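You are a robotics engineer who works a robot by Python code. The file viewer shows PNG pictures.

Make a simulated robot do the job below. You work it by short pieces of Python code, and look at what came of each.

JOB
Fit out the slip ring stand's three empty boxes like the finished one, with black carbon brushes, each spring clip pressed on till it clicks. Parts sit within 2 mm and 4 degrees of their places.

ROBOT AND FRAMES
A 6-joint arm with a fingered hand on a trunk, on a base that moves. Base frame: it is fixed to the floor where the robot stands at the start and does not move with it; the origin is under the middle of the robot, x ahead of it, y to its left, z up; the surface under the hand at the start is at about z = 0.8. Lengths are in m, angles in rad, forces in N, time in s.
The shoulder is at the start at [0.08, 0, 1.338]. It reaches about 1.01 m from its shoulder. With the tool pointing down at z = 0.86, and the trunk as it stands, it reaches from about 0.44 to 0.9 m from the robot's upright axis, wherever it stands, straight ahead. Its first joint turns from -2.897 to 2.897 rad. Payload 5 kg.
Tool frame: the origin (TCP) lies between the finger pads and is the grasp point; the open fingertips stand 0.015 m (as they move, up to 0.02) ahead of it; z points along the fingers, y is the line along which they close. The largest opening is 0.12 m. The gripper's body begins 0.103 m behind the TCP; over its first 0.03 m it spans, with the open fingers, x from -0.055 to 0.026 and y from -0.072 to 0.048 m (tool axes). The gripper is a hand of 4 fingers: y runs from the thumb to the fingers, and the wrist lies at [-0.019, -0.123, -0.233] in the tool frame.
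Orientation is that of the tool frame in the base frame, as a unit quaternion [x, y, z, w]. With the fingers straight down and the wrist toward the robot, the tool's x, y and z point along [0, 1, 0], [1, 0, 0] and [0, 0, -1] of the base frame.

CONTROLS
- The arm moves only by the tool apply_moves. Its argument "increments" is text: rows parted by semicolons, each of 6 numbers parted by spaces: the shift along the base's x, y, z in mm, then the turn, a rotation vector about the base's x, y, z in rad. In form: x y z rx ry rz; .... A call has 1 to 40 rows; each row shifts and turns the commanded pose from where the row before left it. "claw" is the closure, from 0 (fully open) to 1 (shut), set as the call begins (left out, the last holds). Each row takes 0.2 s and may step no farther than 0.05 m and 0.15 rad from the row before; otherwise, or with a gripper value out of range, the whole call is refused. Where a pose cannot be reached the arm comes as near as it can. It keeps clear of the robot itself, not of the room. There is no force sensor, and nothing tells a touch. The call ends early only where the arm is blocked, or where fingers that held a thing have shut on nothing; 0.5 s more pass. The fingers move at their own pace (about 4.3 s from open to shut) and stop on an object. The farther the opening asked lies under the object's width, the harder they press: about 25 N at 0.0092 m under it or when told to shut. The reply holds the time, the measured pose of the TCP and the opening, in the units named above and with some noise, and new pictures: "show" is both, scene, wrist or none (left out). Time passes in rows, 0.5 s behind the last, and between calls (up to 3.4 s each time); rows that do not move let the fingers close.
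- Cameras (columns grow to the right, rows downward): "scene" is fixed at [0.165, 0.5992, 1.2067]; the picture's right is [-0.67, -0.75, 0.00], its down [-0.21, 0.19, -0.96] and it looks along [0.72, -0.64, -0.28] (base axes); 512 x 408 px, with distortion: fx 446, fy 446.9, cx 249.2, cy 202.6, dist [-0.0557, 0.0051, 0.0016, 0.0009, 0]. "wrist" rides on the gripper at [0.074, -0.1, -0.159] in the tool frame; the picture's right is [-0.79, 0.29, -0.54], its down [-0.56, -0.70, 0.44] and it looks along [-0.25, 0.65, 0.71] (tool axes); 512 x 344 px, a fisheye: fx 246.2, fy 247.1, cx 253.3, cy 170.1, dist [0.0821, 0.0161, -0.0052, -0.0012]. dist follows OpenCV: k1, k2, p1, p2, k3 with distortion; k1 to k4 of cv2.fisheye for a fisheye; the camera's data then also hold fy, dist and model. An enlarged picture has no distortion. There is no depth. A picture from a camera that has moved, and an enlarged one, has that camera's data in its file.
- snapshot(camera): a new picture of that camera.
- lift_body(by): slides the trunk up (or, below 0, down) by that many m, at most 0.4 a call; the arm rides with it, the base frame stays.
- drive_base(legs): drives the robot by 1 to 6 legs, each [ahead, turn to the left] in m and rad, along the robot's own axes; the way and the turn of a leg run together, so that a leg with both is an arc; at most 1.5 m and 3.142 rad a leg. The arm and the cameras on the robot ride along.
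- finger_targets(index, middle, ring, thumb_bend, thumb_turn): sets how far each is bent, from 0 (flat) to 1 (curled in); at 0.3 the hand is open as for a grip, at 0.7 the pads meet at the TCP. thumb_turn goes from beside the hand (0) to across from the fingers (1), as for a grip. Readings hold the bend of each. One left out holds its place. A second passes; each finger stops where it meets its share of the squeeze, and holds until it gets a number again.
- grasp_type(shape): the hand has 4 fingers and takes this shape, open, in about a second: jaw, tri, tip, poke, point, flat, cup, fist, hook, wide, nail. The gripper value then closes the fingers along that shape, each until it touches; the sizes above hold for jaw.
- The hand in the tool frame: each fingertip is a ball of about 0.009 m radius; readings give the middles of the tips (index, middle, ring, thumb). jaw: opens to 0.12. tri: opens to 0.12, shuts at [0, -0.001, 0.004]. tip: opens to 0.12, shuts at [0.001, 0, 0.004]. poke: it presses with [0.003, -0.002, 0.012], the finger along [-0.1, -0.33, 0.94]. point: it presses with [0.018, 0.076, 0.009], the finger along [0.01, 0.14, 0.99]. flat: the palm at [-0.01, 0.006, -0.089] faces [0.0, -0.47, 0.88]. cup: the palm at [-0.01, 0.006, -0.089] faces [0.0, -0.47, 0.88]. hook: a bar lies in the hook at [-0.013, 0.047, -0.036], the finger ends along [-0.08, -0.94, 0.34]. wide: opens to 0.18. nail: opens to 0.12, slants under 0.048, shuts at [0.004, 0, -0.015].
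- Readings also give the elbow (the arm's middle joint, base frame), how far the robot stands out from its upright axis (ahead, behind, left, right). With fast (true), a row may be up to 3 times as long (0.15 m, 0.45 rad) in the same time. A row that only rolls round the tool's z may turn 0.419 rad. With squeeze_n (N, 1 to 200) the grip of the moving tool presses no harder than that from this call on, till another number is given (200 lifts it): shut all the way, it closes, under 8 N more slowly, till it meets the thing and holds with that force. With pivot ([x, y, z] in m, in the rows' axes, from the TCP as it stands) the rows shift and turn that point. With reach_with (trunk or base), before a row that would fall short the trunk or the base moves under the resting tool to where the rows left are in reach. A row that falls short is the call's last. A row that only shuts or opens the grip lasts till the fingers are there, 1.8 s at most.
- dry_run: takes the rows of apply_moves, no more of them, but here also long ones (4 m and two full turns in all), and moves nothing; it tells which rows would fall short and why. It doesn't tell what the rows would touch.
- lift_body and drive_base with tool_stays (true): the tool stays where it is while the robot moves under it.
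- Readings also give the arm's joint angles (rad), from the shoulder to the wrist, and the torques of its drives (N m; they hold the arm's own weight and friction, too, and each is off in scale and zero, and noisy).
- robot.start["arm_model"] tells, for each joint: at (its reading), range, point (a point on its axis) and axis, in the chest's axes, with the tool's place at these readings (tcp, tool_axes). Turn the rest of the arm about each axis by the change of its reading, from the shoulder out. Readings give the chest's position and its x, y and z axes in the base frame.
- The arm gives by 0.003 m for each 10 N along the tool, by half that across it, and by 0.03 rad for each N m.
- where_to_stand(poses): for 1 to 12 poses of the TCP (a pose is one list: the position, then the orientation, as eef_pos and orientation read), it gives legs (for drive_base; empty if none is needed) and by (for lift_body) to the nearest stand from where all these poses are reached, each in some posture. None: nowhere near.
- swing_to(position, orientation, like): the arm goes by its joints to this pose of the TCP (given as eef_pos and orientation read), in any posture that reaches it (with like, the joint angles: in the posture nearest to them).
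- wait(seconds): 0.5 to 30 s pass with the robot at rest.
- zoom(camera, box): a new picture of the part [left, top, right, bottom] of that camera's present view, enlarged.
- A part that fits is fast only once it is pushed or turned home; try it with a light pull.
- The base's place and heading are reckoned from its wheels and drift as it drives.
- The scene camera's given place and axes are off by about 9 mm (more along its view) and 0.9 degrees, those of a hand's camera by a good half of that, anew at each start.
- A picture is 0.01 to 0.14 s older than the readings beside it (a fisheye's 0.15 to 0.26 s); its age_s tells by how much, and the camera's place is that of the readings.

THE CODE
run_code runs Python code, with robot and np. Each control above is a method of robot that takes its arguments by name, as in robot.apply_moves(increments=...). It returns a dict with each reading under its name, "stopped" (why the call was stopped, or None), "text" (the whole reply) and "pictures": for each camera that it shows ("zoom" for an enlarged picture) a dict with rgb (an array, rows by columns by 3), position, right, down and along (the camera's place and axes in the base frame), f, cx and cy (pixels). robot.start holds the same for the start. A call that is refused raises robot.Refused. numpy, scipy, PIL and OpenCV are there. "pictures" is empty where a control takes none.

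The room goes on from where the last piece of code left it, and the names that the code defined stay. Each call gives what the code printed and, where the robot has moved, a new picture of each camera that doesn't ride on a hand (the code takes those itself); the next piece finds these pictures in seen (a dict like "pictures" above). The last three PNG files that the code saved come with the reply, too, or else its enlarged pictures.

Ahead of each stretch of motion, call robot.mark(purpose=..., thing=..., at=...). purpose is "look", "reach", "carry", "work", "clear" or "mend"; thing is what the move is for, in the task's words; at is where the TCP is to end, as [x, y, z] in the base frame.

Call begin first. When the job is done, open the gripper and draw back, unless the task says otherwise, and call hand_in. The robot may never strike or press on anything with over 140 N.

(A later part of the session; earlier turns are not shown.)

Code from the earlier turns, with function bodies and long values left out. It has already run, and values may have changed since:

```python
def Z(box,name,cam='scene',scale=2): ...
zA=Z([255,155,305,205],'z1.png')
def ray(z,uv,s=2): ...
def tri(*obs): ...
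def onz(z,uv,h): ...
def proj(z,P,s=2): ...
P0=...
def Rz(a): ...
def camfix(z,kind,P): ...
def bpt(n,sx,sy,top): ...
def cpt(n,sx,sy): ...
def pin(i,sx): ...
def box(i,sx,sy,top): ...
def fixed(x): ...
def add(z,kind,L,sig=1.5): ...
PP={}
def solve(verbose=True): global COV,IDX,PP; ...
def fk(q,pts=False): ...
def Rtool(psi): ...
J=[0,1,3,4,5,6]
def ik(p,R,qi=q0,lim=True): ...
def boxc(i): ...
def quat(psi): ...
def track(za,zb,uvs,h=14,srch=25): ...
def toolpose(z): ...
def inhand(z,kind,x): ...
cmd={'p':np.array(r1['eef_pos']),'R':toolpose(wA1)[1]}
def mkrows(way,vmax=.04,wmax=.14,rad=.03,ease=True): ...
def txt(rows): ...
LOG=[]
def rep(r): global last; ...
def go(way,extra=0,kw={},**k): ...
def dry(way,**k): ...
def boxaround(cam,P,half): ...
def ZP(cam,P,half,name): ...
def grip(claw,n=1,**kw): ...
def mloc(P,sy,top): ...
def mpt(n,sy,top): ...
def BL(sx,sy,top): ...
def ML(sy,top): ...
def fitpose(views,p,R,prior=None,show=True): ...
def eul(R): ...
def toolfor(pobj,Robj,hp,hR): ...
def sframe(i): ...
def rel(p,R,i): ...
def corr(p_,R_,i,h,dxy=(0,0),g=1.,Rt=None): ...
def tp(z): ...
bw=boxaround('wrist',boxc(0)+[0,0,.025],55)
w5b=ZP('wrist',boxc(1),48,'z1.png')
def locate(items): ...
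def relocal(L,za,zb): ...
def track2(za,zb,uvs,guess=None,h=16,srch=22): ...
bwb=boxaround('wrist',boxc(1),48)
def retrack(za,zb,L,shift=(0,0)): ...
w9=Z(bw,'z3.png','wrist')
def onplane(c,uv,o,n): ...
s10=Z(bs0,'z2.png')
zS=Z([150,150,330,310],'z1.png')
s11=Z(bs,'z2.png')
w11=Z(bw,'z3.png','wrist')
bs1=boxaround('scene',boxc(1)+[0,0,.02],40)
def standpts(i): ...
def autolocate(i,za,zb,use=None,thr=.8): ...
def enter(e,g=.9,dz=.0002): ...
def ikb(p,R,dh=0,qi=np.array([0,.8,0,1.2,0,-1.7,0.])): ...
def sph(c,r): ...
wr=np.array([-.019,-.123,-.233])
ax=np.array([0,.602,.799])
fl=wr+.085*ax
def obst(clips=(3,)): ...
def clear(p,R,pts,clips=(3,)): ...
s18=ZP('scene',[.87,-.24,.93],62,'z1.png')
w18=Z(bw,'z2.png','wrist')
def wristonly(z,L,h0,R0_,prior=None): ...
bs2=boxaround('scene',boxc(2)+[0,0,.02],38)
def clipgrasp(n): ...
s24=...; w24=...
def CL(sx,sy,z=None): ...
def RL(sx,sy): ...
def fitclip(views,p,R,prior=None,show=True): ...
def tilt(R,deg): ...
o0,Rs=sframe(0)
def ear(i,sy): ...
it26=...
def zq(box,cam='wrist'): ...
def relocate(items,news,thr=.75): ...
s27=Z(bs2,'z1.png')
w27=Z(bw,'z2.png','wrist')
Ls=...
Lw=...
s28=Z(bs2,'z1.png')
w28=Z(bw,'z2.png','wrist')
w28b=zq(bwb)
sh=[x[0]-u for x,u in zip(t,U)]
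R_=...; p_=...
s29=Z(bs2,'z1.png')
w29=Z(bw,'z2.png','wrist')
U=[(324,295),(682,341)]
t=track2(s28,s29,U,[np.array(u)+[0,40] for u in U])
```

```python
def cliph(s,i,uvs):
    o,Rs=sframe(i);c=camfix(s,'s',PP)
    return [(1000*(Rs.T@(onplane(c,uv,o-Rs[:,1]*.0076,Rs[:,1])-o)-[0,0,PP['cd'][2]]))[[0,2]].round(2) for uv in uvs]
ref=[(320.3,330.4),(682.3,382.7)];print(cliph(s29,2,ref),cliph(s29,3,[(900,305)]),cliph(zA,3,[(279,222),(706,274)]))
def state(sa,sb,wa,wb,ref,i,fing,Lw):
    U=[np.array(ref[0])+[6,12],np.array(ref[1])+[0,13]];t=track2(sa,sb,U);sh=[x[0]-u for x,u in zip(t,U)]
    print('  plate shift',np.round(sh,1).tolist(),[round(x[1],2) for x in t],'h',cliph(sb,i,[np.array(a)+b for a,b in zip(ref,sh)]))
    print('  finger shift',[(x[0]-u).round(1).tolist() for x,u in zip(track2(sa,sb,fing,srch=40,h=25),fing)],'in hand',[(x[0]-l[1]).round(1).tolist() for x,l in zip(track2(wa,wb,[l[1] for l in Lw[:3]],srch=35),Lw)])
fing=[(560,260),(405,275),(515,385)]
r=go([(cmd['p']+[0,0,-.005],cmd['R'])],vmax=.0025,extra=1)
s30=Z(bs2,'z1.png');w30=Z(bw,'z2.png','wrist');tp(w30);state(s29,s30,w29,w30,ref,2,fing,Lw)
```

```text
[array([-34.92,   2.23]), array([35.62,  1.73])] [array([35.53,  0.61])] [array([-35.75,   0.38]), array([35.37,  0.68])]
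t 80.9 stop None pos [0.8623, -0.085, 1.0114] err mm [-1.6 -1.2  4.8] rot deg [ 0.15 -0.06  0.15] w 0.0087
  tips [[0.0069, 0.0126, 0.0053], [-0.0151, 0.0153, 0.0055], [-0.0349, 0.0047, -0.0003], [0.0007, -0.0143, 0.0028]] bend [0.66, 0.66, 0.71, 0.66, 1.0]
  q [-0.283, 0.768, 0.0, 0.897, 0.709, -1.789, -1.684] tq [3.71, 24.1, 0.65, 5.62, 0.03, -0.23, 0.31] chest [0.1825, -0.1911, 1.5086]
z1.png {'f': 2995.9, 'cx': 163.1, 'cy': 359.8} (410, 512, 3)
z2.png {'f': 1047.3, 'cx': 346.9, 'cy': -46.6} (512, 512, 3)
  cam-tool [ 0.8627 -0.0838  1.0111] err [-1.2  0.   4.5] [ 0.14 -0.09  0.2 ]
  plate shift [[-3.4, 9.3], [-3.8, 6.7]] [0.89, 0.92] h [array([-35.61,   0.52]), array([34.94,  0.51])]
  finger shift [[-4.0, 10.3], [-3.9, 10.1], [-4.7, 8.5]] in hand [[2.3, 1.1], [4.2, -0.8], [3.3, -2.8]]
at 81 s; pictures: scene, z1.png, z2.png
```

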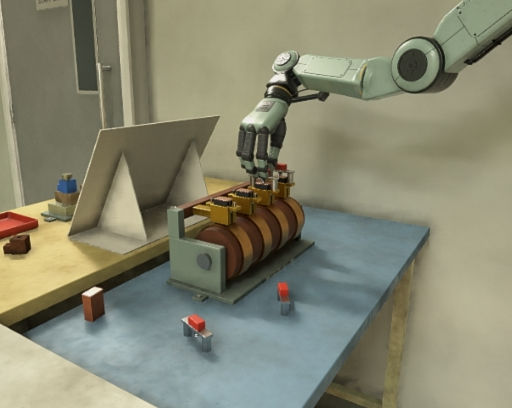

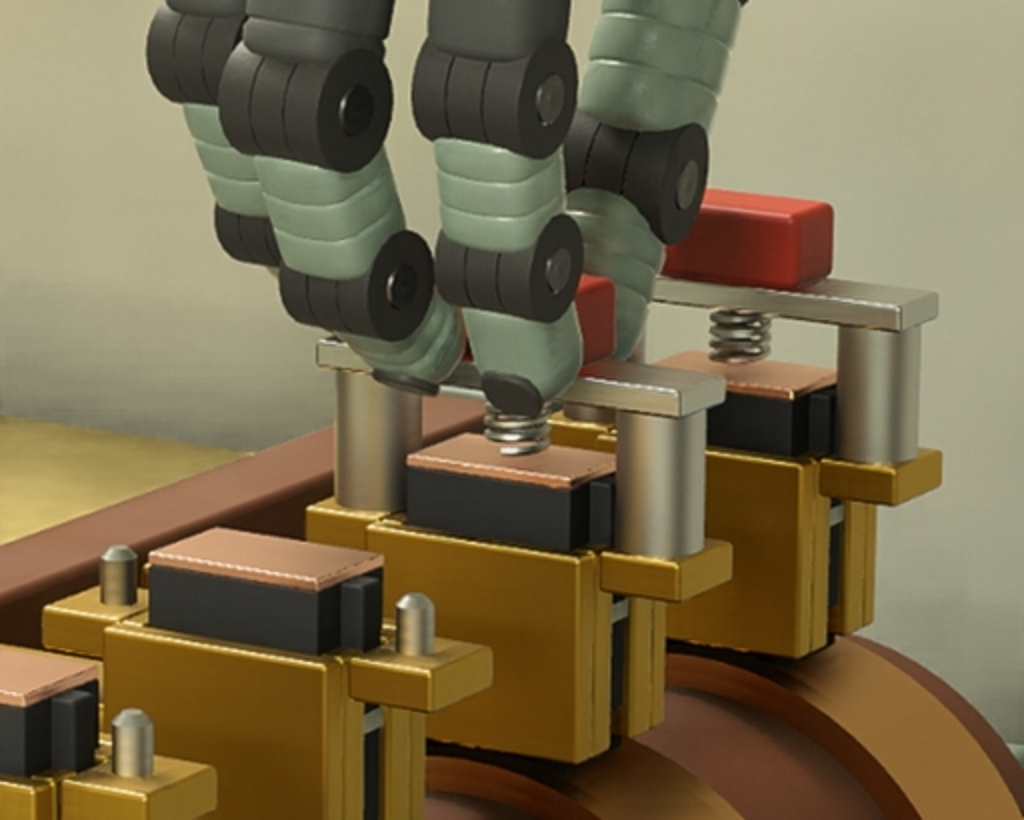

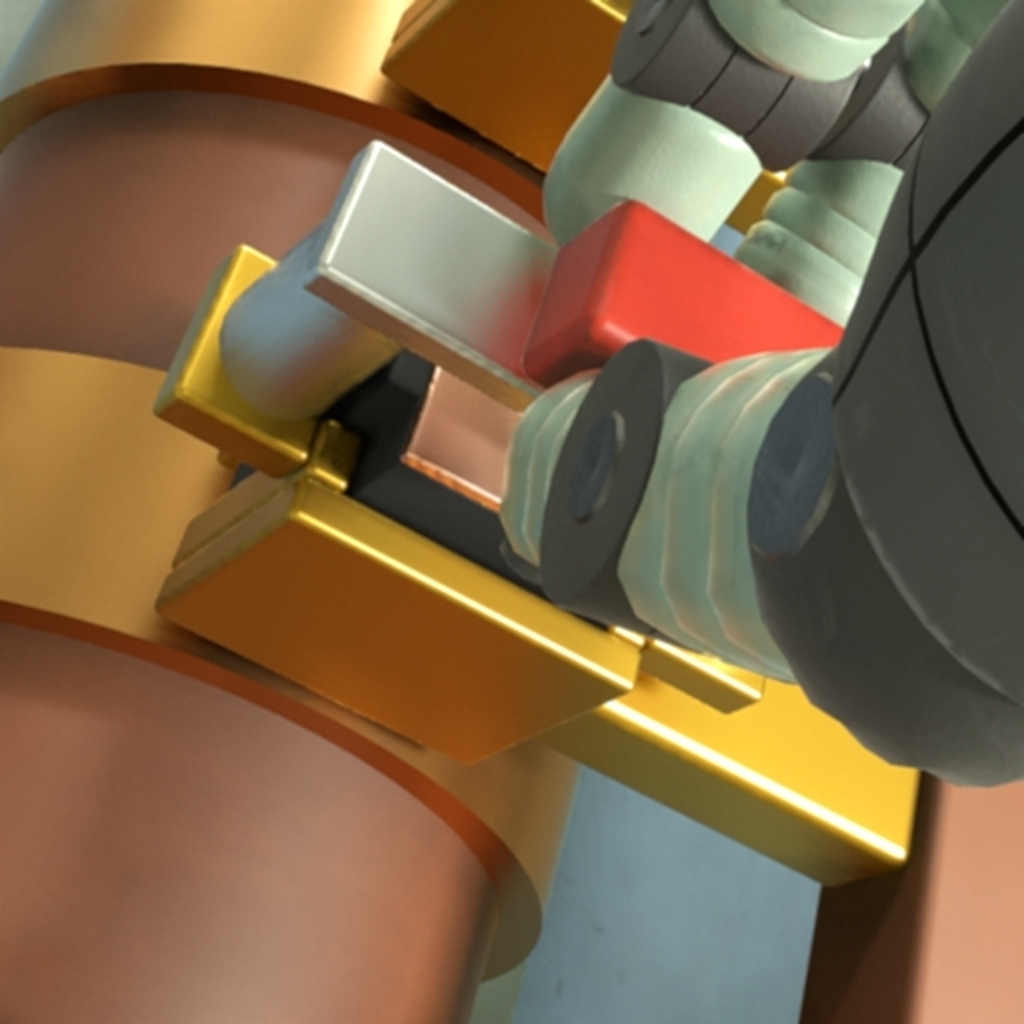

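```python
r=go([(cmd['p']+[0,0,-.0045],cmd['R'])],vmax=.0025,extra=1)
s31=Z(bs2,'z1.png');w31=Z(bw,'z2.png','wrist');tp(w31);state(s29,s31,w29,w31,ref,2,fing,Lw)
def force(r,r0):
    q=np.array(r['joint angles']);C=np.array(r['chest axes']).T
    Jm=np.array([(fk(q+1e-4*np.eye(7)[j])[0]-fk(q)[0])/1e-4 for j in J])@C.T
    w=1/np.array([.4,.6,.4,.15,.15,.1])
    return np.linalg.lstsq(Jm*w[:,None],-(np.array(r['joint torques'])-r0)[J]*w,rcond=None)[0].round(1)
tq0=np.array([1.4,27.3,.6,7.7,1.48,-.57,.45])
for l in LOG[-4:]: print(force(l[2],tq0))
```

```text
t 81.8 stop None pos [0.8624, -0.085, 1.011] err mm [-1.5 -1.2  8.9] rot deg [ 0.39 -0.15  0.15] w 0.0089
  tips [[0.0077, 0.0143, 0.0052], [-0.0151, 0.0153, 0.0055], [-0.0349, 0.0047, -0.0003], [0.0007, -0.0143, 0.0028]] bend [0.66, 0.66, 0.71, 0.66, 1.0]
  q [-0.283, 0.77, 0.0, 0.888, 0.709, -1.782, -1.688] tq [3.43, 19.26, 0.58, 4.21, -0.81, 0.1, 0.26] chest [0.1807, -0.1909, 1.5081]
z1.png {'f': 2995.9, 'cx': 163.1, 'cy': 359.8} (410, 512, 3)
z2.png {'f': 1047.3, 'cx': 346.9, 'cy': -46.6} (512, 512, 3)
  cam-tool [ 0.864  -0.0849  1.0102] err [ 0.1 -1.   8.1] [ 0.24 -0.18  0.15]
  plate shift [[-3.7, 9.3], [-3.7, 6.7]] [0.86, 0.92] h [array([-35.65,   0.53]), array([34.94,  0.51])]
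  finger shift [[-4.0, 13.1], [-4.2, 12.6], [-5.1, 12.2]] in hand [[4.7, -3.7], [7.2, -5.3], [6.5, -6.9]]
[-0.1 -0.2 -0.2]
[ 0.4  1.5 -0.2]
[-1.1  3.2  6.5]
[-1.3  2.7 13.6]
at 82 s; pictures: scene, z1.png, z2.png
```

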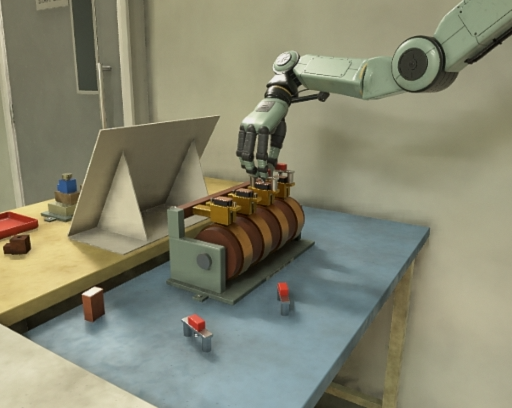

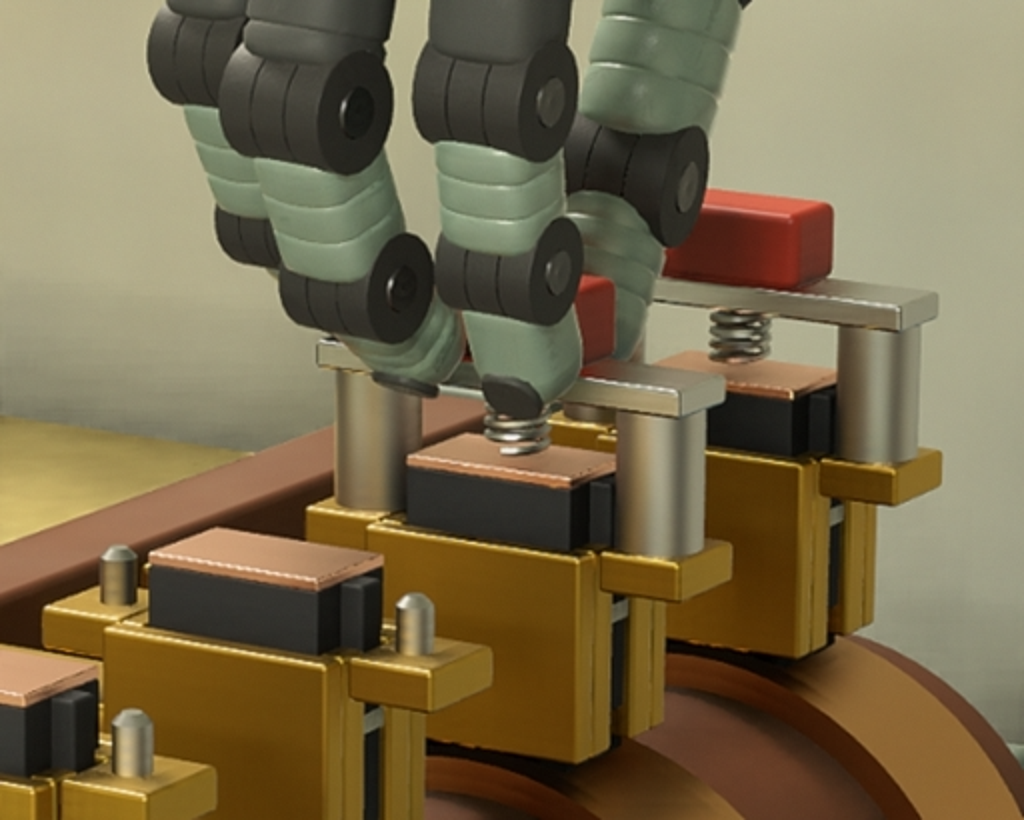

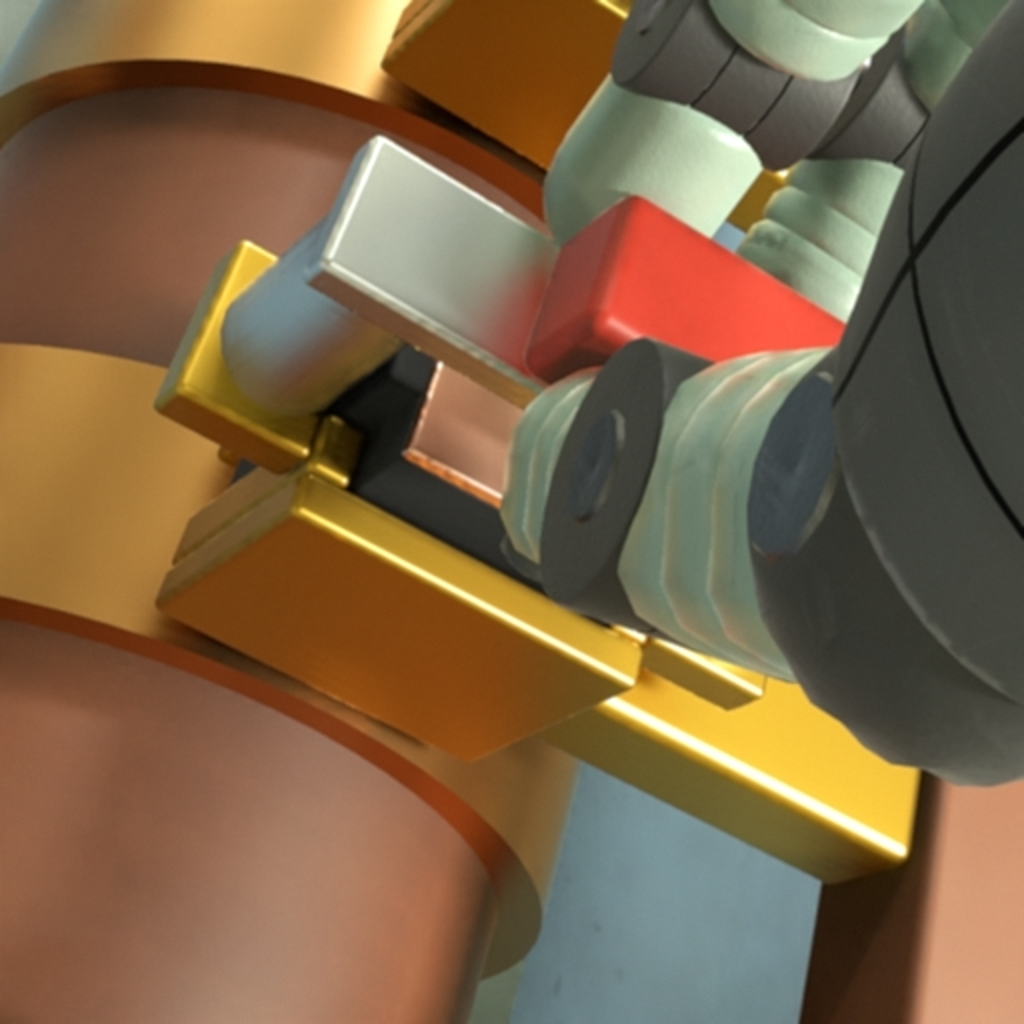

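```python
robot.mark(purpose='work',thing='spring clip',at=(cmd['p']+[0,0,.0115]).tolist())
r=go([(cmd['p']+[0,0,.0115],cmd['R'])],vmax=.004,extra=1);print(force(r,tq0))
s32=Z(bs2,'z1.png');w32=Z(bw,'z2.png','wrist');tp(w32);state(s29,s32,w29,w32,ref,2,fing,Lw)
```

```text
t 82.9 stop None pos [0.8633, -0.0847, 1.012] err mm [-0.6 -0.9 -1.6] rot deg [0.01 0.15 0.16] w 0.0085
  tips [[0.0077, 0.0143, 0.0052], [-0.0151, 0.0153, 0.0055], [-0.0349, 0.0047, -0.0003], [0.0007, -0.0143, 0.0028]] bend [0.66, 0.66, 0.71, 0.66, 1.0]
  q [-0.284, 0.763, 0.0, 0.911, 0.709, -1.798, -1.674] tq [2.59, 29.4, 0.59, 8.68, 1.7, -1.2, 0.7] chest [0.1846, -0.1897, 1.5082]
[ 1.7  2.2 -5. ]
z1.png {'f': 2995.9, 'cx': 163.1, 'cy': 359.8} (410, 512, 3)
z2.png {'f': 1047.3, 'cx': 346.9, 'cy': -46.6} (512, 512, 3)
  cam-tool [ 0.863  -0.084   1.0123] err [-0.9 -0.2 -1.3] [-0.07  0.24  0.07]
  plate shift [[-3.2, 9.1], [-3.7, 6.8]] [0.83, 0.92] h [array([-35.57,   0.57]), array([34.95,  0.5 ])]
  finger shift [[-3.6, 6.0], [-3.8, 6.3], [-2.6, 6.2]] in hand [[-0.2, 4.7], [2.1, 2.5], [0.4, -0.4]]
at 83 s; pictures: scene, z1.png, z2.png
```

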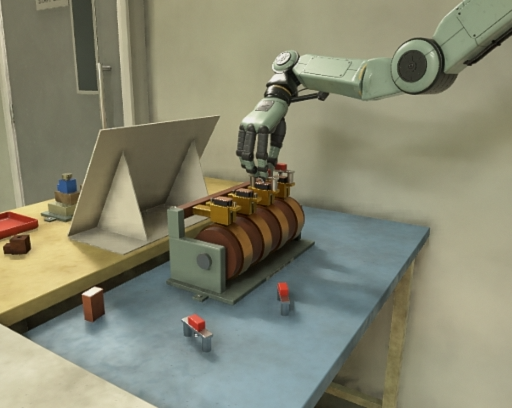

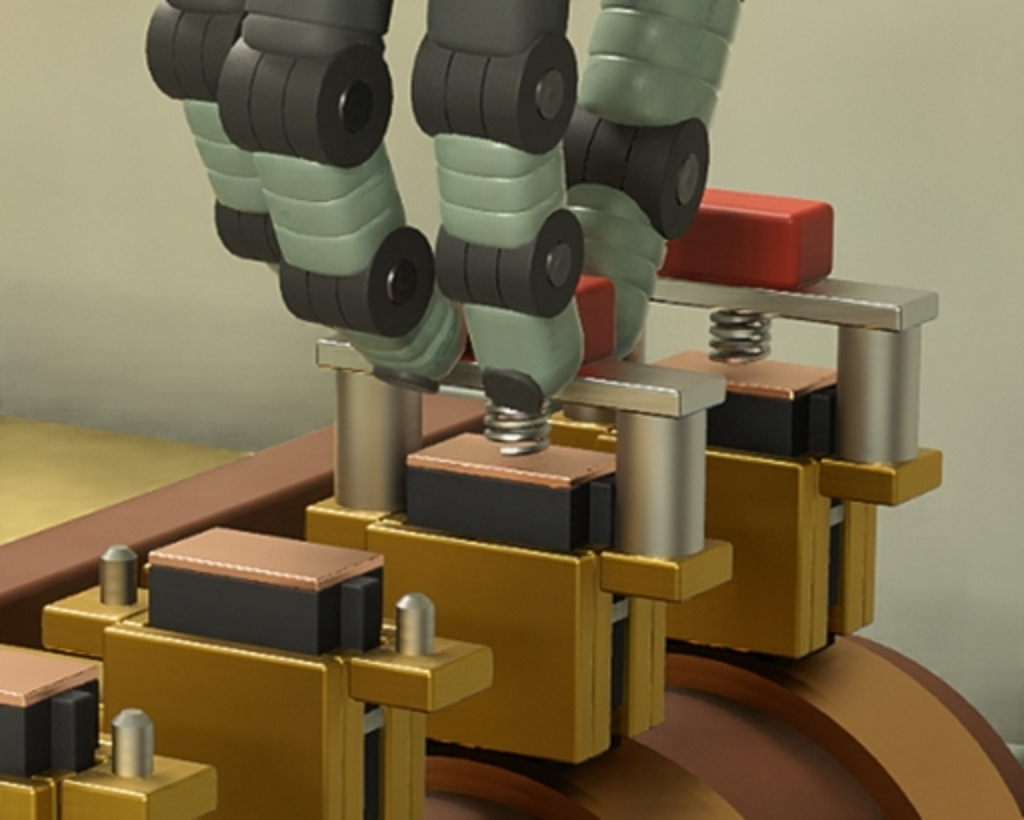

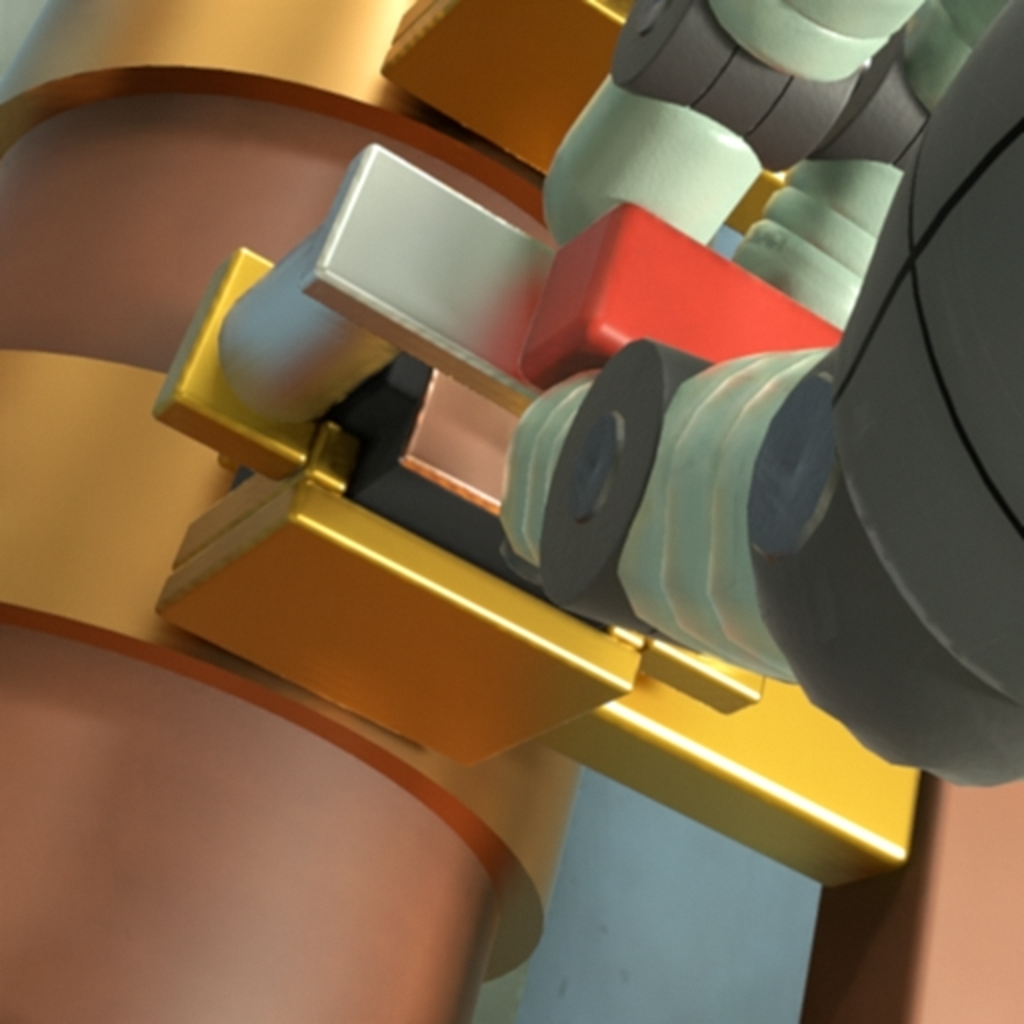

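```python
robot.mark(purpose='clear',thing='spring clip',at=(cmd['p']+[0,0,.03]).tolist())
r=grip(0.72)
s33=Z(bs2,'z1.png')
o0,Rs=sframe(0)
hub=Rs.T@(onplane(camfix(zS,'s',PP),(326,568),o0,Rs[:,0])-o0);print('hub',hub)
def toolray(s,w,uv):
    p,d=ray(camfix(s,'s',PP),uv);pt,Rt=toolpose(w);return Rt.T@(p-pt),Rt.T@d
def tri2(rs):
    A=np.zeros((3,3));b=np.zeros(3)
    for p,d in rs: M=np.eye(3)-np.outer(d,d);A+=M;b+=M@p
    x=np.linalg.solve(A,b);return x,[round(1000*np.linalg.norm(np.cross(x-p,d)),1) for p,d in rs]
a=toolray(s24,w24,(248,178));b=toolray(s18,w18,(955,418))
print('ring PIP',tri2([(a[0]-[.0105,0,0],a[1]),(b[0]+[.0105,0,0],b[1])]))
a=toolray(s11,w11,(150,129));b=toolray(s10,w9,(452,234));print('index PIP face',tri2([a,b]))
a=toolray(s11,w11,(60,52));b=toolray(s10,w9,(260,241));print('middle PIP face',tri2([a,b]))
# ring radius from its silhouette in the wrist view
c=camfix(w5b,'w',PP)
for uv in[(112,55),(878,290)]:
    p,d=ray(c,uv);n=np.cross(d,Rs[:,1]);n/=np.linalg.norm(n);print('R',abs((o0+[0,0,hub[2]]-p)@n))
pg,Rg=clipgrasp('C2');print(Rs.T@(pg-o0),Rs.T@Rg)
```

```text
t 84.5 stop None pos [0.8616, -0.0847, 1.0154] err mm [-2.3 -0.9  1.8] rot deg [0.01 0.15 0.16] w 0.0328
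  tips [[0.0081, 0.0268, 0.0046], [-0.0139, 0.0254, 0.0044], [-0.035, 0.0258, -0.0007], [0.0002, -0.0272, 0.0032]] bend [0.58, 0.59, 0.59, 0.59, 1.0]
  q [-0.283, 0.764, 0.0, 0.915, 0.71, -1.801, -1.672] tq [1.25, 27.27, 0.83, 7.27, 1.43, -0.47, 0.45] chest [0.1836, -0.1904, 1.5085]
z1.png {'f': 2995.9, 'cx': 163.1, 'cy': 359.8} (410, 512, 3)
hub [ 0.     -0.068  -0.0983]
ring PIP (array([-0.0383,  0.0556, -0.0448]), [np.float64(0.5), np.float64(0.5)])
index PIP face (array([ 0.0211,  0.0457, -0.0394]), [np.float64(0.3), np.float64(0.3)])
middle PIP face (array([-0.0043,  0.0605, -0.0383]), [np.float64(0.1), np.float64(0.1)])
R 0.05766562636502113
R 0.06012853277509334
[ 0.1498 -0.0246 -0.1335] [[ 0.5486 -0.8361  0.    ]
 [-0.8361 -0.5486  0.    ]
 [ 0.      0.     -1.    ]]
at 85 s; pictures: scene, z1.png
```

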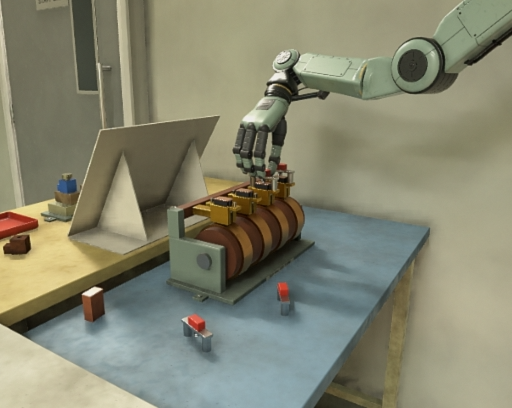

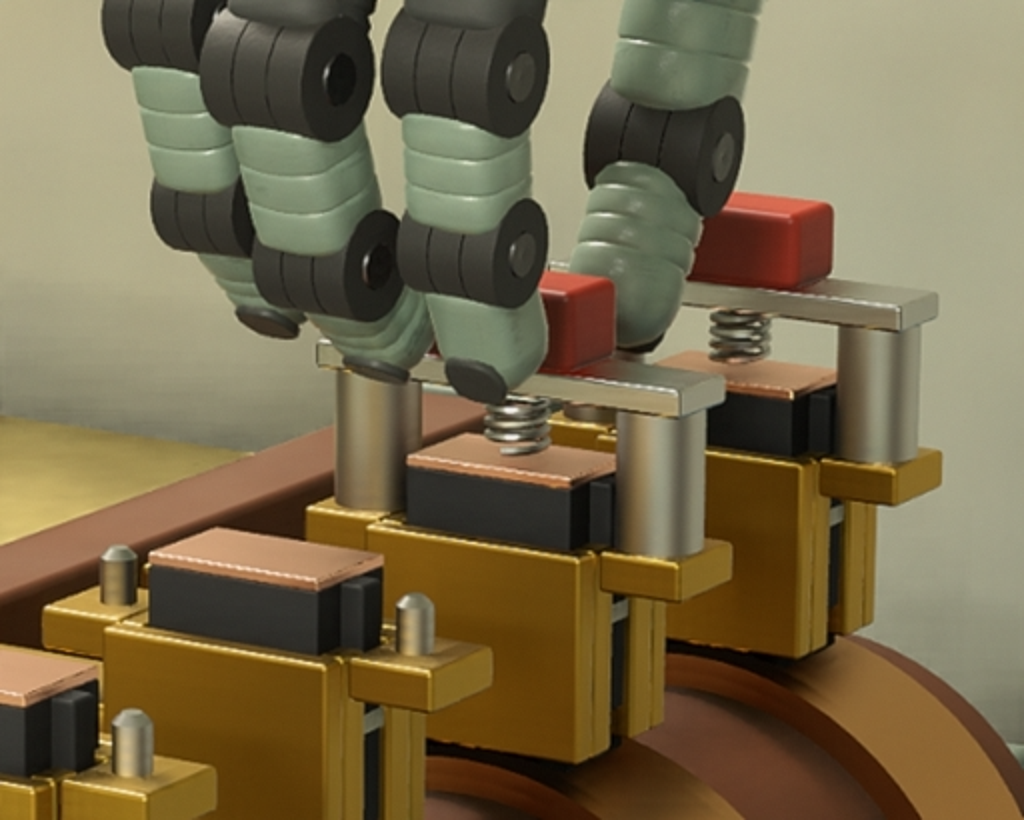

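```python
def cyl(c,r,hl): return np.array([[c[0]+s*hl,c[1]+r*np.cos(a),c[2]+r*np.sin(a)] for s in(-1,1) for a in np.linspace(0,6.28,24)])
body=np.concatenate([sph(wr,.055),sph(wr+.05*ax,.05),sph(fl,.045),sph(wr+.13*ax,.045),sph([-.01,-.055,-.09],.022),sph([0,-.05,-.06],.016),sph([0,-.04,-.02],.012),cyl([-.038,.053,-.045],.0105,.0105),cyl([-.015,.058,-.038],.0105,.0105),cyl([.0106,.043,-.039],.0105,.0105),cyl([-.037,.04,-.015],.0095,.0095),sph([-.045,.03,-.09],.016),sph([-.036,.027,0],.012),sph([.008,.027,.005],.012),sph([0,-.027,.004],.012),sph([-.014,.027,.005],.012)])
def clear(p,R,pts,clips=(3,)):
    X=(pts@R.T+p-o0)@Rs;B=obst(clips);del B[2]
    d=min(np.linalg.norm(np.maximum(0,np.maximum(np.array(a)-X,X-np.array(b))),axis=1).min() for a,b in B)
    dc=np.hypot(np.maximum(0,np.hypot(X[:,0],X[:,2]+.0983)-.06),np.maximum(0,np.maximum(-.04-X[:,1],X[:,1]-.28))).min()
    return 1000*min(d,dc)
pg=pg+[-.0003,-.0006,0]
way=[(cmd['p']+[0,0,.034],cmd['R']),(np.array([.745,-.02,1.03]),Rtool(74)),(pg+[-.005,-.001,.09],Rg),(pg,Rg)]
rows,out=mkrows(way,vmax=.035);d=robot.dry_run(increments=txt(rows))['text'];cl=[round(clear(p,R,body,(2,3))) for p,R in out];print(d,min(ikb(p,R)[0][5] for p,R in out),cl)
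if d.startswith('every') and min(cl[2:])>=8:
    robot.mark(purpose='reach',thing='spring clip',at=pg.tolist())
    r=go(way,vmax=.035,extra=1)
    bs=boxaround('scene',np.r_[PP['C2'][:2],.84],50)
    s34=Z(bs,'z1.png');w34=Z(bw,'z2.png','wrist');tp(w34)
```

```text
every row is in reach
fingertips at the last pose, as now bent (base frame): [[0.681, 0.077, 0.835], [0.698, 0.063, 0.835], [0.714, 0.049, 0.84], [0.653, 0.032, 0.837]] -1.8643493751712068 [7, 7, 17, 18, 32, 36, 35, 29, 22, 26, 32, 36, 24, 12, 11]
t 87.7 stop None pos [0.6694, 0.0528, 0.8376] err mm [-2.2 -0.5 -1.2] rot deg [-0.17  0.19  0.03] w 0.0328
  tips [[0.0081, 0.0268, 0.0046], [-0.0139, 0.0254, 0.0044], [-0.0351, 0.0275, 0.0003], [0.0002, -0.0272, 0.0032]] bend [0.58, 0.59, 0.59, 0.59, 1.0]
  q [-0.721, 0.002, 0.0, 1.595, 0.29, -1.018, -0.496] tq [1.72, 11.63, 0.7, 9.2, 0.71, 0.99, 0.41] chest [0.1835, -0.1904, 1.5085]
z1.png {'f': 2271.6, 'cx': 83.1, 'cy': -225.6} (410, 512, 3)
z2.png {'f': 1047.3, 'cx': 346.9, 'cy': -46.6} (512, 512, 3)
  cam-tool [0.6696 0.051  0.8382] err [-2.  -2.3 -0.6] [-0.13  0.15 -0.1 ]
at 88 s; pictures: scene, z1.png, z2.png
```

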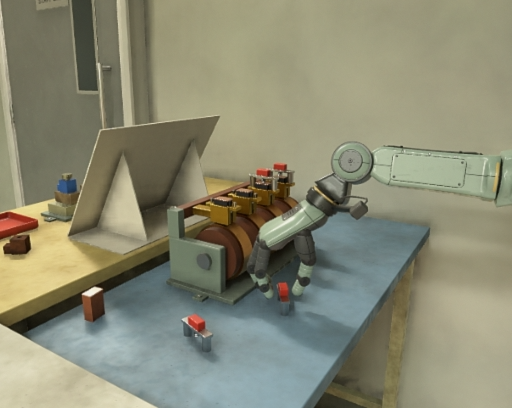

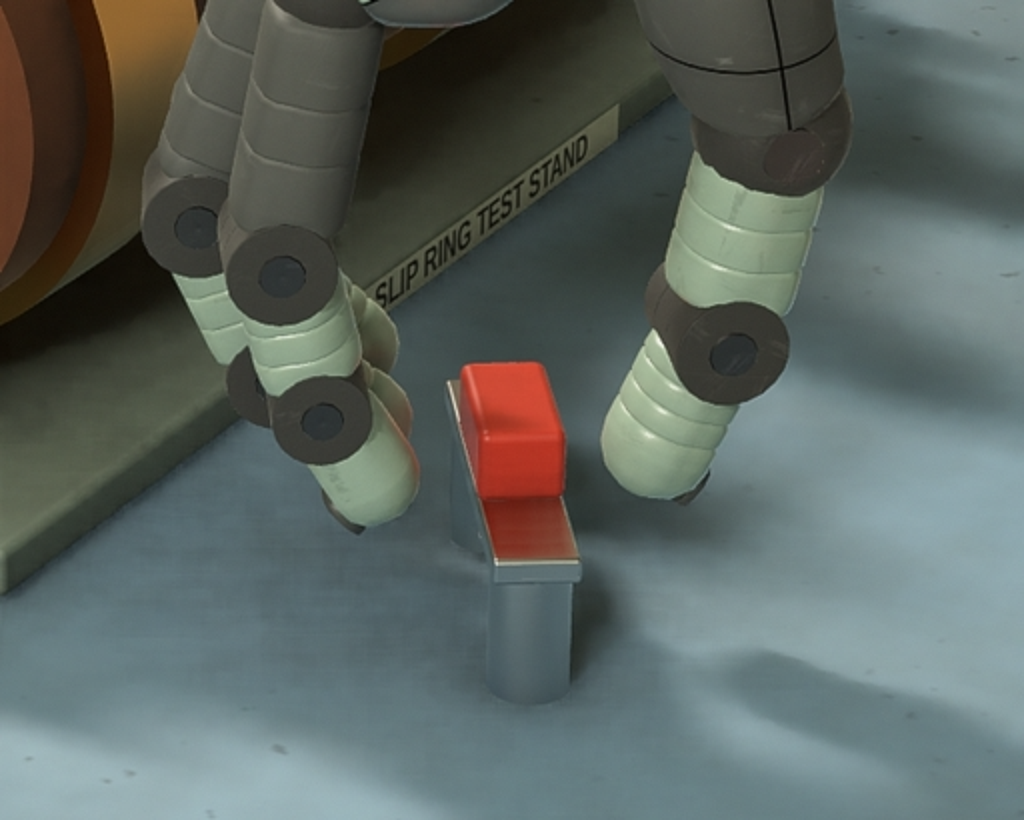

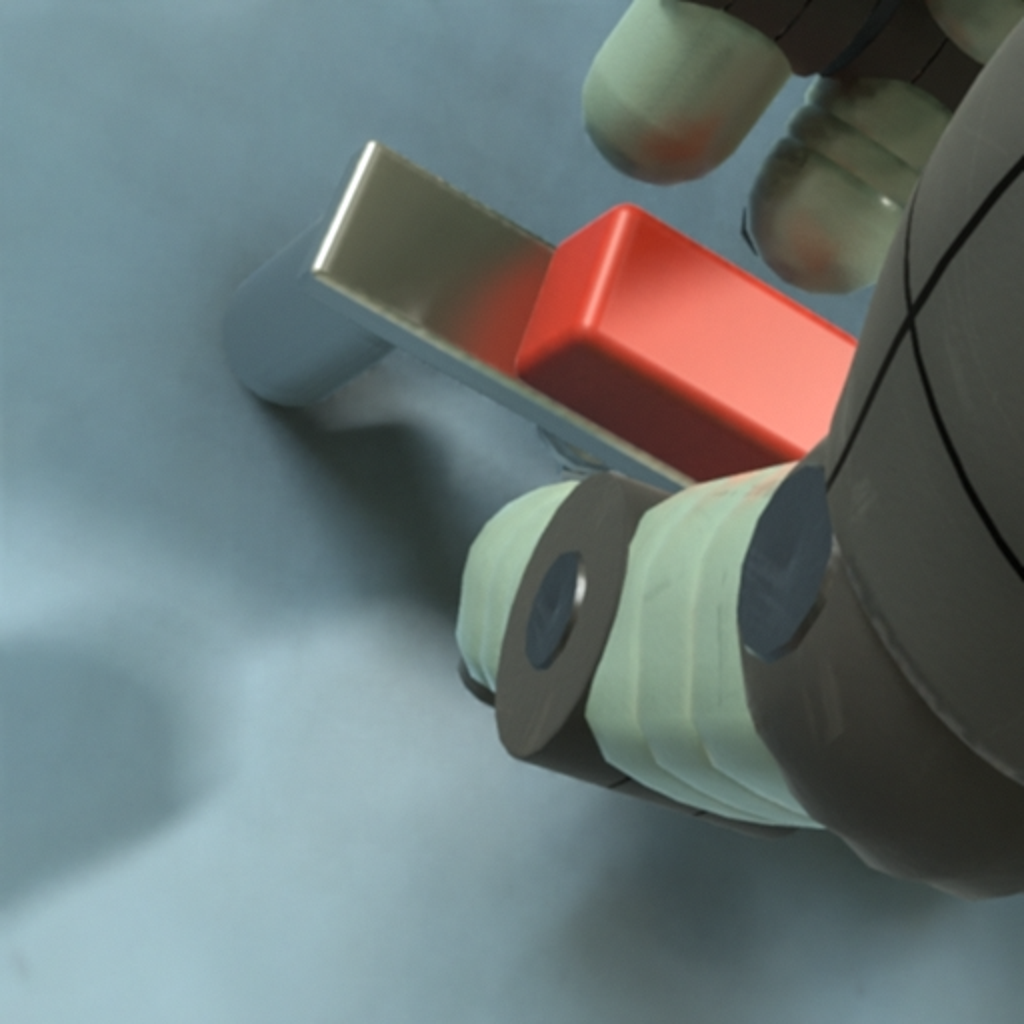

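```python
def clipcheck(n,w,k,uvs):
    P0['v_'+k]=([0]*6,[.001]*3+[.0025]*3)
    add(w,k,[(cpt(n,-1,1),uvs[0]),(cpt(n,-1,-1),uvs[1])],2)
    PP.pop('v_t',None);solve(False);print(PP['v_'+k])
    pt,Rt=toolpose(w);pt=pt+PP['v_'+k][:3];pc=np.r_[PP[n][:2],PP['tz']];Rc=Rz(PP[n][2]+np.pi)
    h=Rt.T@(pc-pt);print(h,eul(Rt.T@Rc));d=Rt@(h-[-.003,-.0012,.0398]);print(d);return pc,Rc,d
pc,Rc,d=clipcheck('C2',w34,'w34',[(374,139),(315,270)])
if np.abs(d).max()<.003:
    d[:2]*=np.abs(d[:2])>.001
    r=robot.apply_moves(increments=txt([np.r_[1000*d,0,0,0]]+[np.zeros(6)]*5),claw=1.0,squeeze_n=18);cmd['p']=cmd['p']+d;rep(r)
    s35=Z(bs,'z1.png');w35=Z(bw,'z2.png','wrist');tp(w35)
```

```text
[ 0.0003  0.0006  0.0003  0.0007 -0.0005  0.0002]
[-0.0032  0.0006  0.0396] [ -2.11  -0.03 179.8 ]
[0.0014 0.0012 0.0002]
t 89.3 stop None pos [0.6711, 0.0532, 0.8392] err mm [-1.8 -1.3  0.2] rot deg [-0.17  0.19  0.03] w 0.0093
  tips [[0.0082, 0.0122, 0.0043], [-0.0149, 0.012, 0.0055], [-0.0361, 0.0083, 0.0], [0.0002, -0.0176, 0.0036]] bend [0.67, 0.68, 0.7, 0.65, 1.0]
  q [-0.723, 0.005, 0.0, 1.592, 0.29, -1.016, -0.496] tq [1.94, 11.98, 0.59, 8.82, 0.71, 0.73, 0.42] chest [0.1835, -0.1904, 1.5085]
z1.png {'f': 2271.6, 'cx': 83.1, 'cy': -225.6} (410, 512, 3)
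z2.png {'f': 1047.3, 'cx': 346.9, 'cy': -46.6} (512, 512, 3)
  cam-tool [0.6715 0.0548 0.8381] err [-1.5  0.2 -0.9] [-0.18  0.05 -0.14]
at 89 s; pictures: scene, z1.png, z2.png
```

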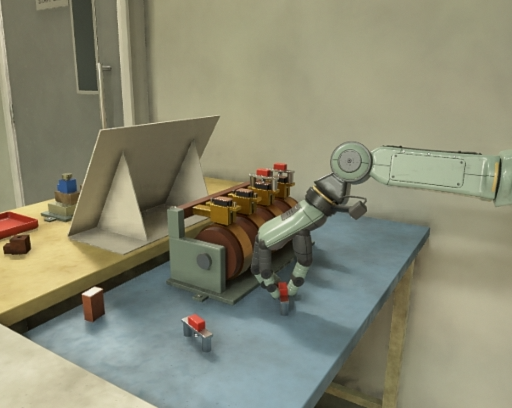

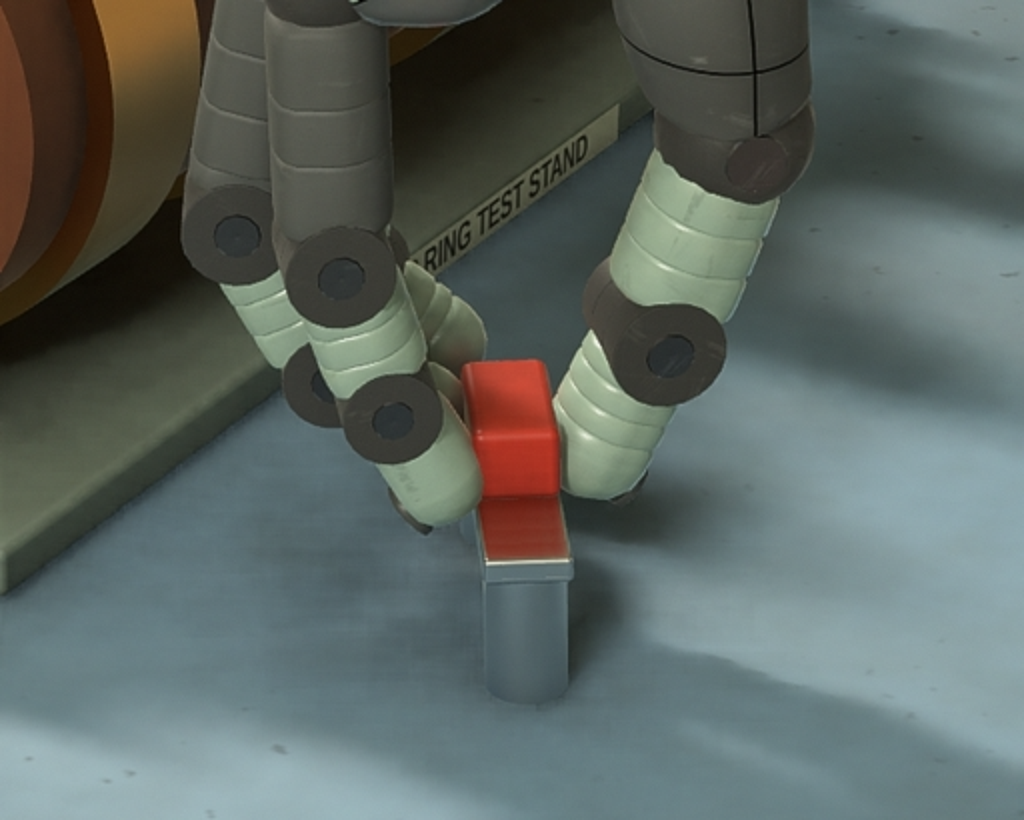

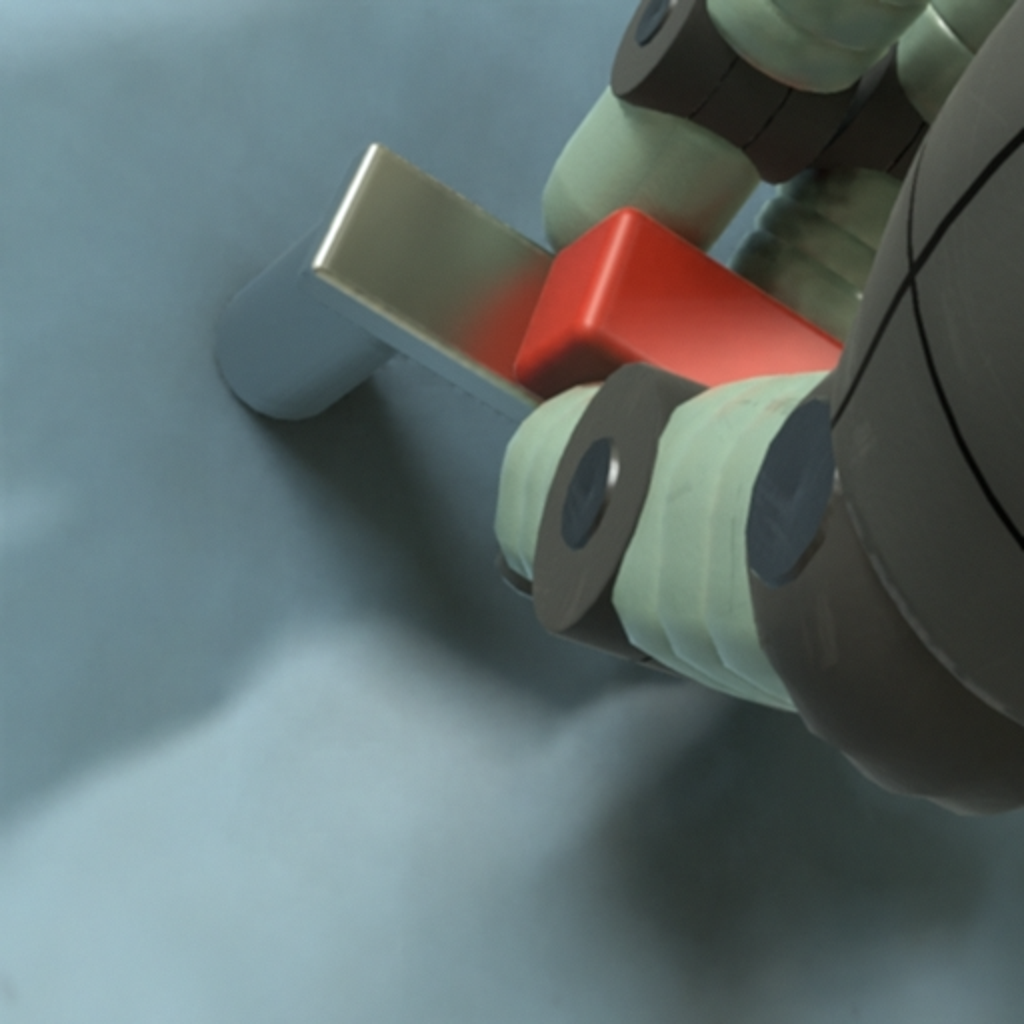

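```python
r=robot.wait(seconds=.6);rep(r)
w36=Z(bw,'z2.png','wrist')
Lw=[(CL(1,-1),(377,141)),(CL(1,1),(315,266)),(RL(1,-1),(629,206)),((RL(1,-1),RL(-1,-1)),(843,346)),((CL(1,-1),CL(-1,-1)),(553,257)),(('rim',1),(214,345)),(('rim',1),(240,398)),(('rim',1),(290,420))]
print([(x[0]-l[1]).round(1) for x,l in zip(track2(w35,w36,[l[1] for l in Lw]),Lw)])
def cliphand(z,L,h0,R0_,prior=[.005,.005,.0004,.04,.04,.1]):
    pt,Rt=toolpose(z);p,R=fitclip([(camfix(z,'w',PP),L,2)],pt+Rt@h0,Rt@R0_,prior=prior);return Rt.T@(p-pt),Rt.T@R
hp,hR=cliphand(w35,Lw,np.array([-.003,-.001,.0395]),np.diag([1.,-1,-1]));print(hp,eul(hR))
```

```text
t 89.9 stop None pos [0.6711, 0.0531, 0.8392] err mm [-1.8 -1.4  0.2] rot deg [-0.03  0.25  0.03] w 0.0093
  tips [[0.0082, 0.0122, 0.0043], [-0.0149, 0.012, 0.0055], [-0.036, 0.0071, -0.0004], [0.0, -0.0184, 0.0035]] bend [0.68, 0.68, 0.7, 0.65, 1.0]
  q [-0.723, 0.005, 0.0, 1.592, 0.29, -1.016, -0.496] tq [1.33, 12.08, 0.82, 8.72, 0.61, 0.88, 0.44] chest [0.1835, -0.1904, 1.5085]
z2.png {'f': 1047.3, 'cx': 346.9, 'cy': -46.6} (512, 512, 3)
[array([-3.6,  1.4]), array([-6.2,  0.7]), array([-5.4,  4.2]), array([-5.1,  5.4]), array([-4.6,  3.7]), array([-1.8, -0.9]), array([-0.,  1.]), array([-2.1, -0.1])]
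 res [[-0.9, 1.0], [2.3, 0.2], [-2.1, -0.4], [-1.3], [1.2], [0.5], [-0.2], [0.8]] sd mm [0.3 0.3 0.4] deg [0.46 0.46 0.45]
[-0.0031 -0.0027  0.0393] [  -0.23    0.43 -176.46]
at 90 s; pictures: scene, z2.png
```

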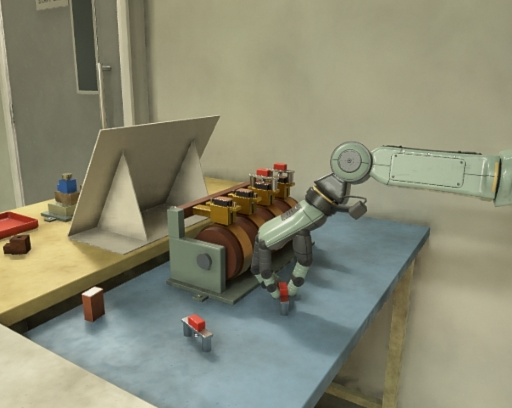

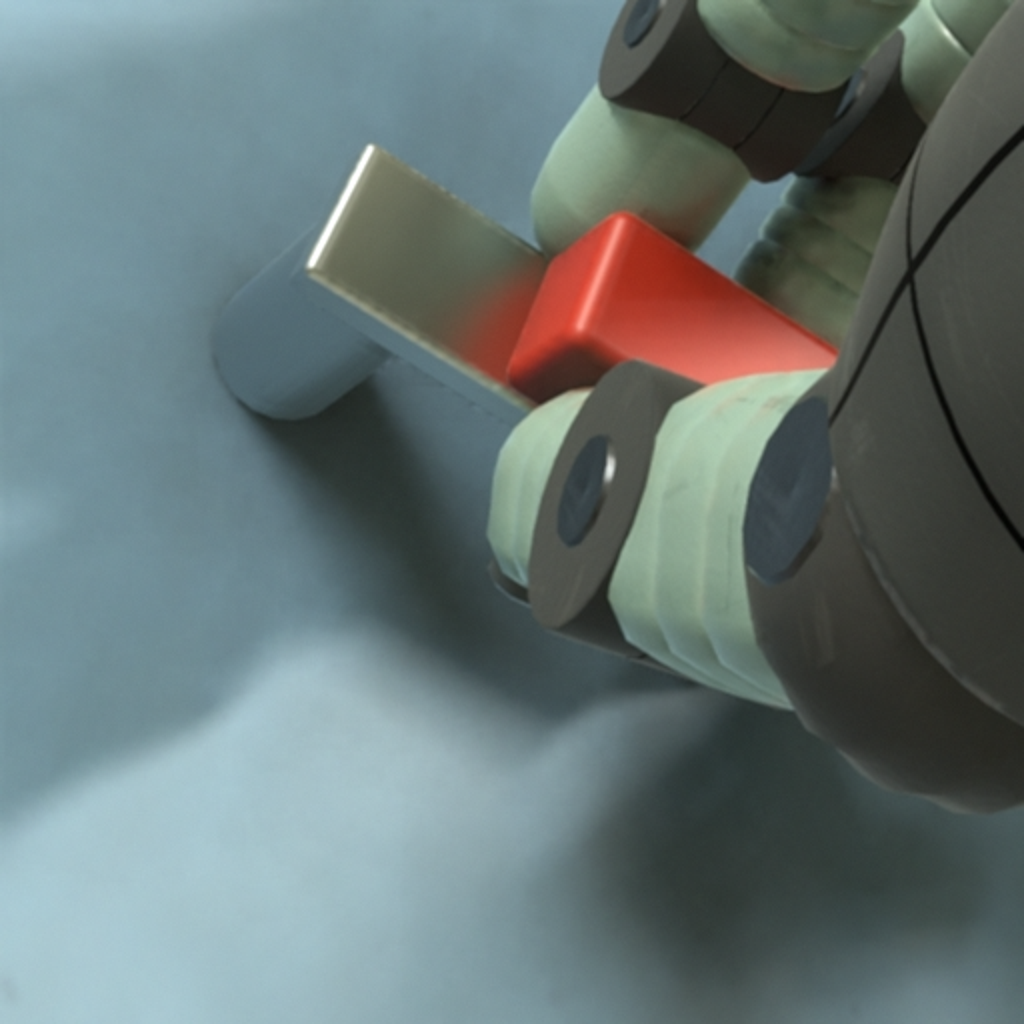

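```python
Lw=[(l[0],x[0]) for x,l in zip(track2(w35,w36,[l[1] for l in Lw]),Lw)]
hp,hR=cliphand(w36,Lw,np.array([-.003,-.001,.0395]),np.diag([1.,-1,-1]));print(hp,eul(hR))
o,Rs=sframe(1)
ph,Rh=toolfor(o+[0,0,.0135]+Rs@[.0005,0,0],Rs,hp,hR)
way=[(cmd['p']+[-.005,-.001,.08],cmd['R']),(ph+[-.105,.0,.014],Rtool(88)),(ph+[0,0,.016],Rh),(ph,Rh)]
clp=np.array([hp+hR@[x,y,z] for x in(-.036,-.02,.02,.036) for y in(-.008,.008) for z in(0,.028)])
rows,out=mkrows(way,vmax=.033,rad=.02)
d=robot.dry_run(increments=txt(rows))['text'];c1=[round(clear(p,R,clp,(2,3))) for p,R in out];c2=[round(clear(p,R,body,(2,3))) for p,R in out];print(d,min(ikb(p,R)[0][5] for p,R in out),c1,c2)
if d.startswith('every') and min(c1[:-2])>10 and min(c2)>8:
    robot.mark(purpose='carry',thing='spring clip',at=(ph-[0,0,.004]).tolist())
    r=go(way,vmax=.033,rad=.02,extra=3)
    s37=Z(bs1,'z1.png');w37=Z(bw,'z2.png','wrist');w37b=Z(bwb,'z3.png','wrist');tp(w37)
```

```text
res [[-0.8, 0.9], [1.8, 0.4], [-1.7, -0.6], [-1.7], [2.3], [0.6], [-0.7], [0.8]] sd mm [0.3  0.29 0.39] deg [0.45 0.44 0.45]
[-0.003  -0.003   0.0393] [   0.6    -0.11 -177.23]
every row is in reach
fingertips at the last pose, as now bent (base frame): [[0.828, 0.002, 1.022], [0.851, 0.009, 1.023], [0.872, 0.01, 1.027], [0.845, -0.024, 1.022]] -1.8614544891167135 [51, 52, 59, 68, 61, 55, 56, 47, 33, 18, 16, 17, 8, 1] [10, 11, 24, 35, 28, 25, 24, 30, 44, 48, 44, 40, 31, 25]
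t 93.2 stop None pos [0.8398, -0.0067, 1.0255] err mm [-0.9 -0.6  0.3] rot deg [-0.23  0.07 -0.12] w 0.0087
  tips [[0.0091, 0.0122, 0.0053], [-0.0142, 0.0128, 0.0033], [-0.0348, 0.0082, -0.0001], [0.0, -0.0184, 0.0035]] bend [0.68, 0.68, 0.7, 0.65, 1.0]
  q [-0.415, 0.728, 0.0, 1.019, 0.707, -1.808, -1.573] tq [1.3, 26.95, 0.71, 7.88, 1.49, -0.31, 0.54] chest [0.1841, -0.1903, 1.5085]
z1.png {'f': 2850.4, 'cx': 283.1, 'cy': 310.7} (410, 512, 3)
z2.png {'f': 1047.3, 'cx': 346.9, 'cy': -46.6} (512, 512, 3)
z3.png {'f': 978.1, 'cx': 526.6, 'cy': -316.8} (512, 512, 3)
  cam-tool [ 0.8411 -0.0059  1.0254] err [0.4 0.1 0.2] [-0.05  0.04 -0.15]
at 93 s; pictures: scene, z1.png, z2.png, z3.png
```

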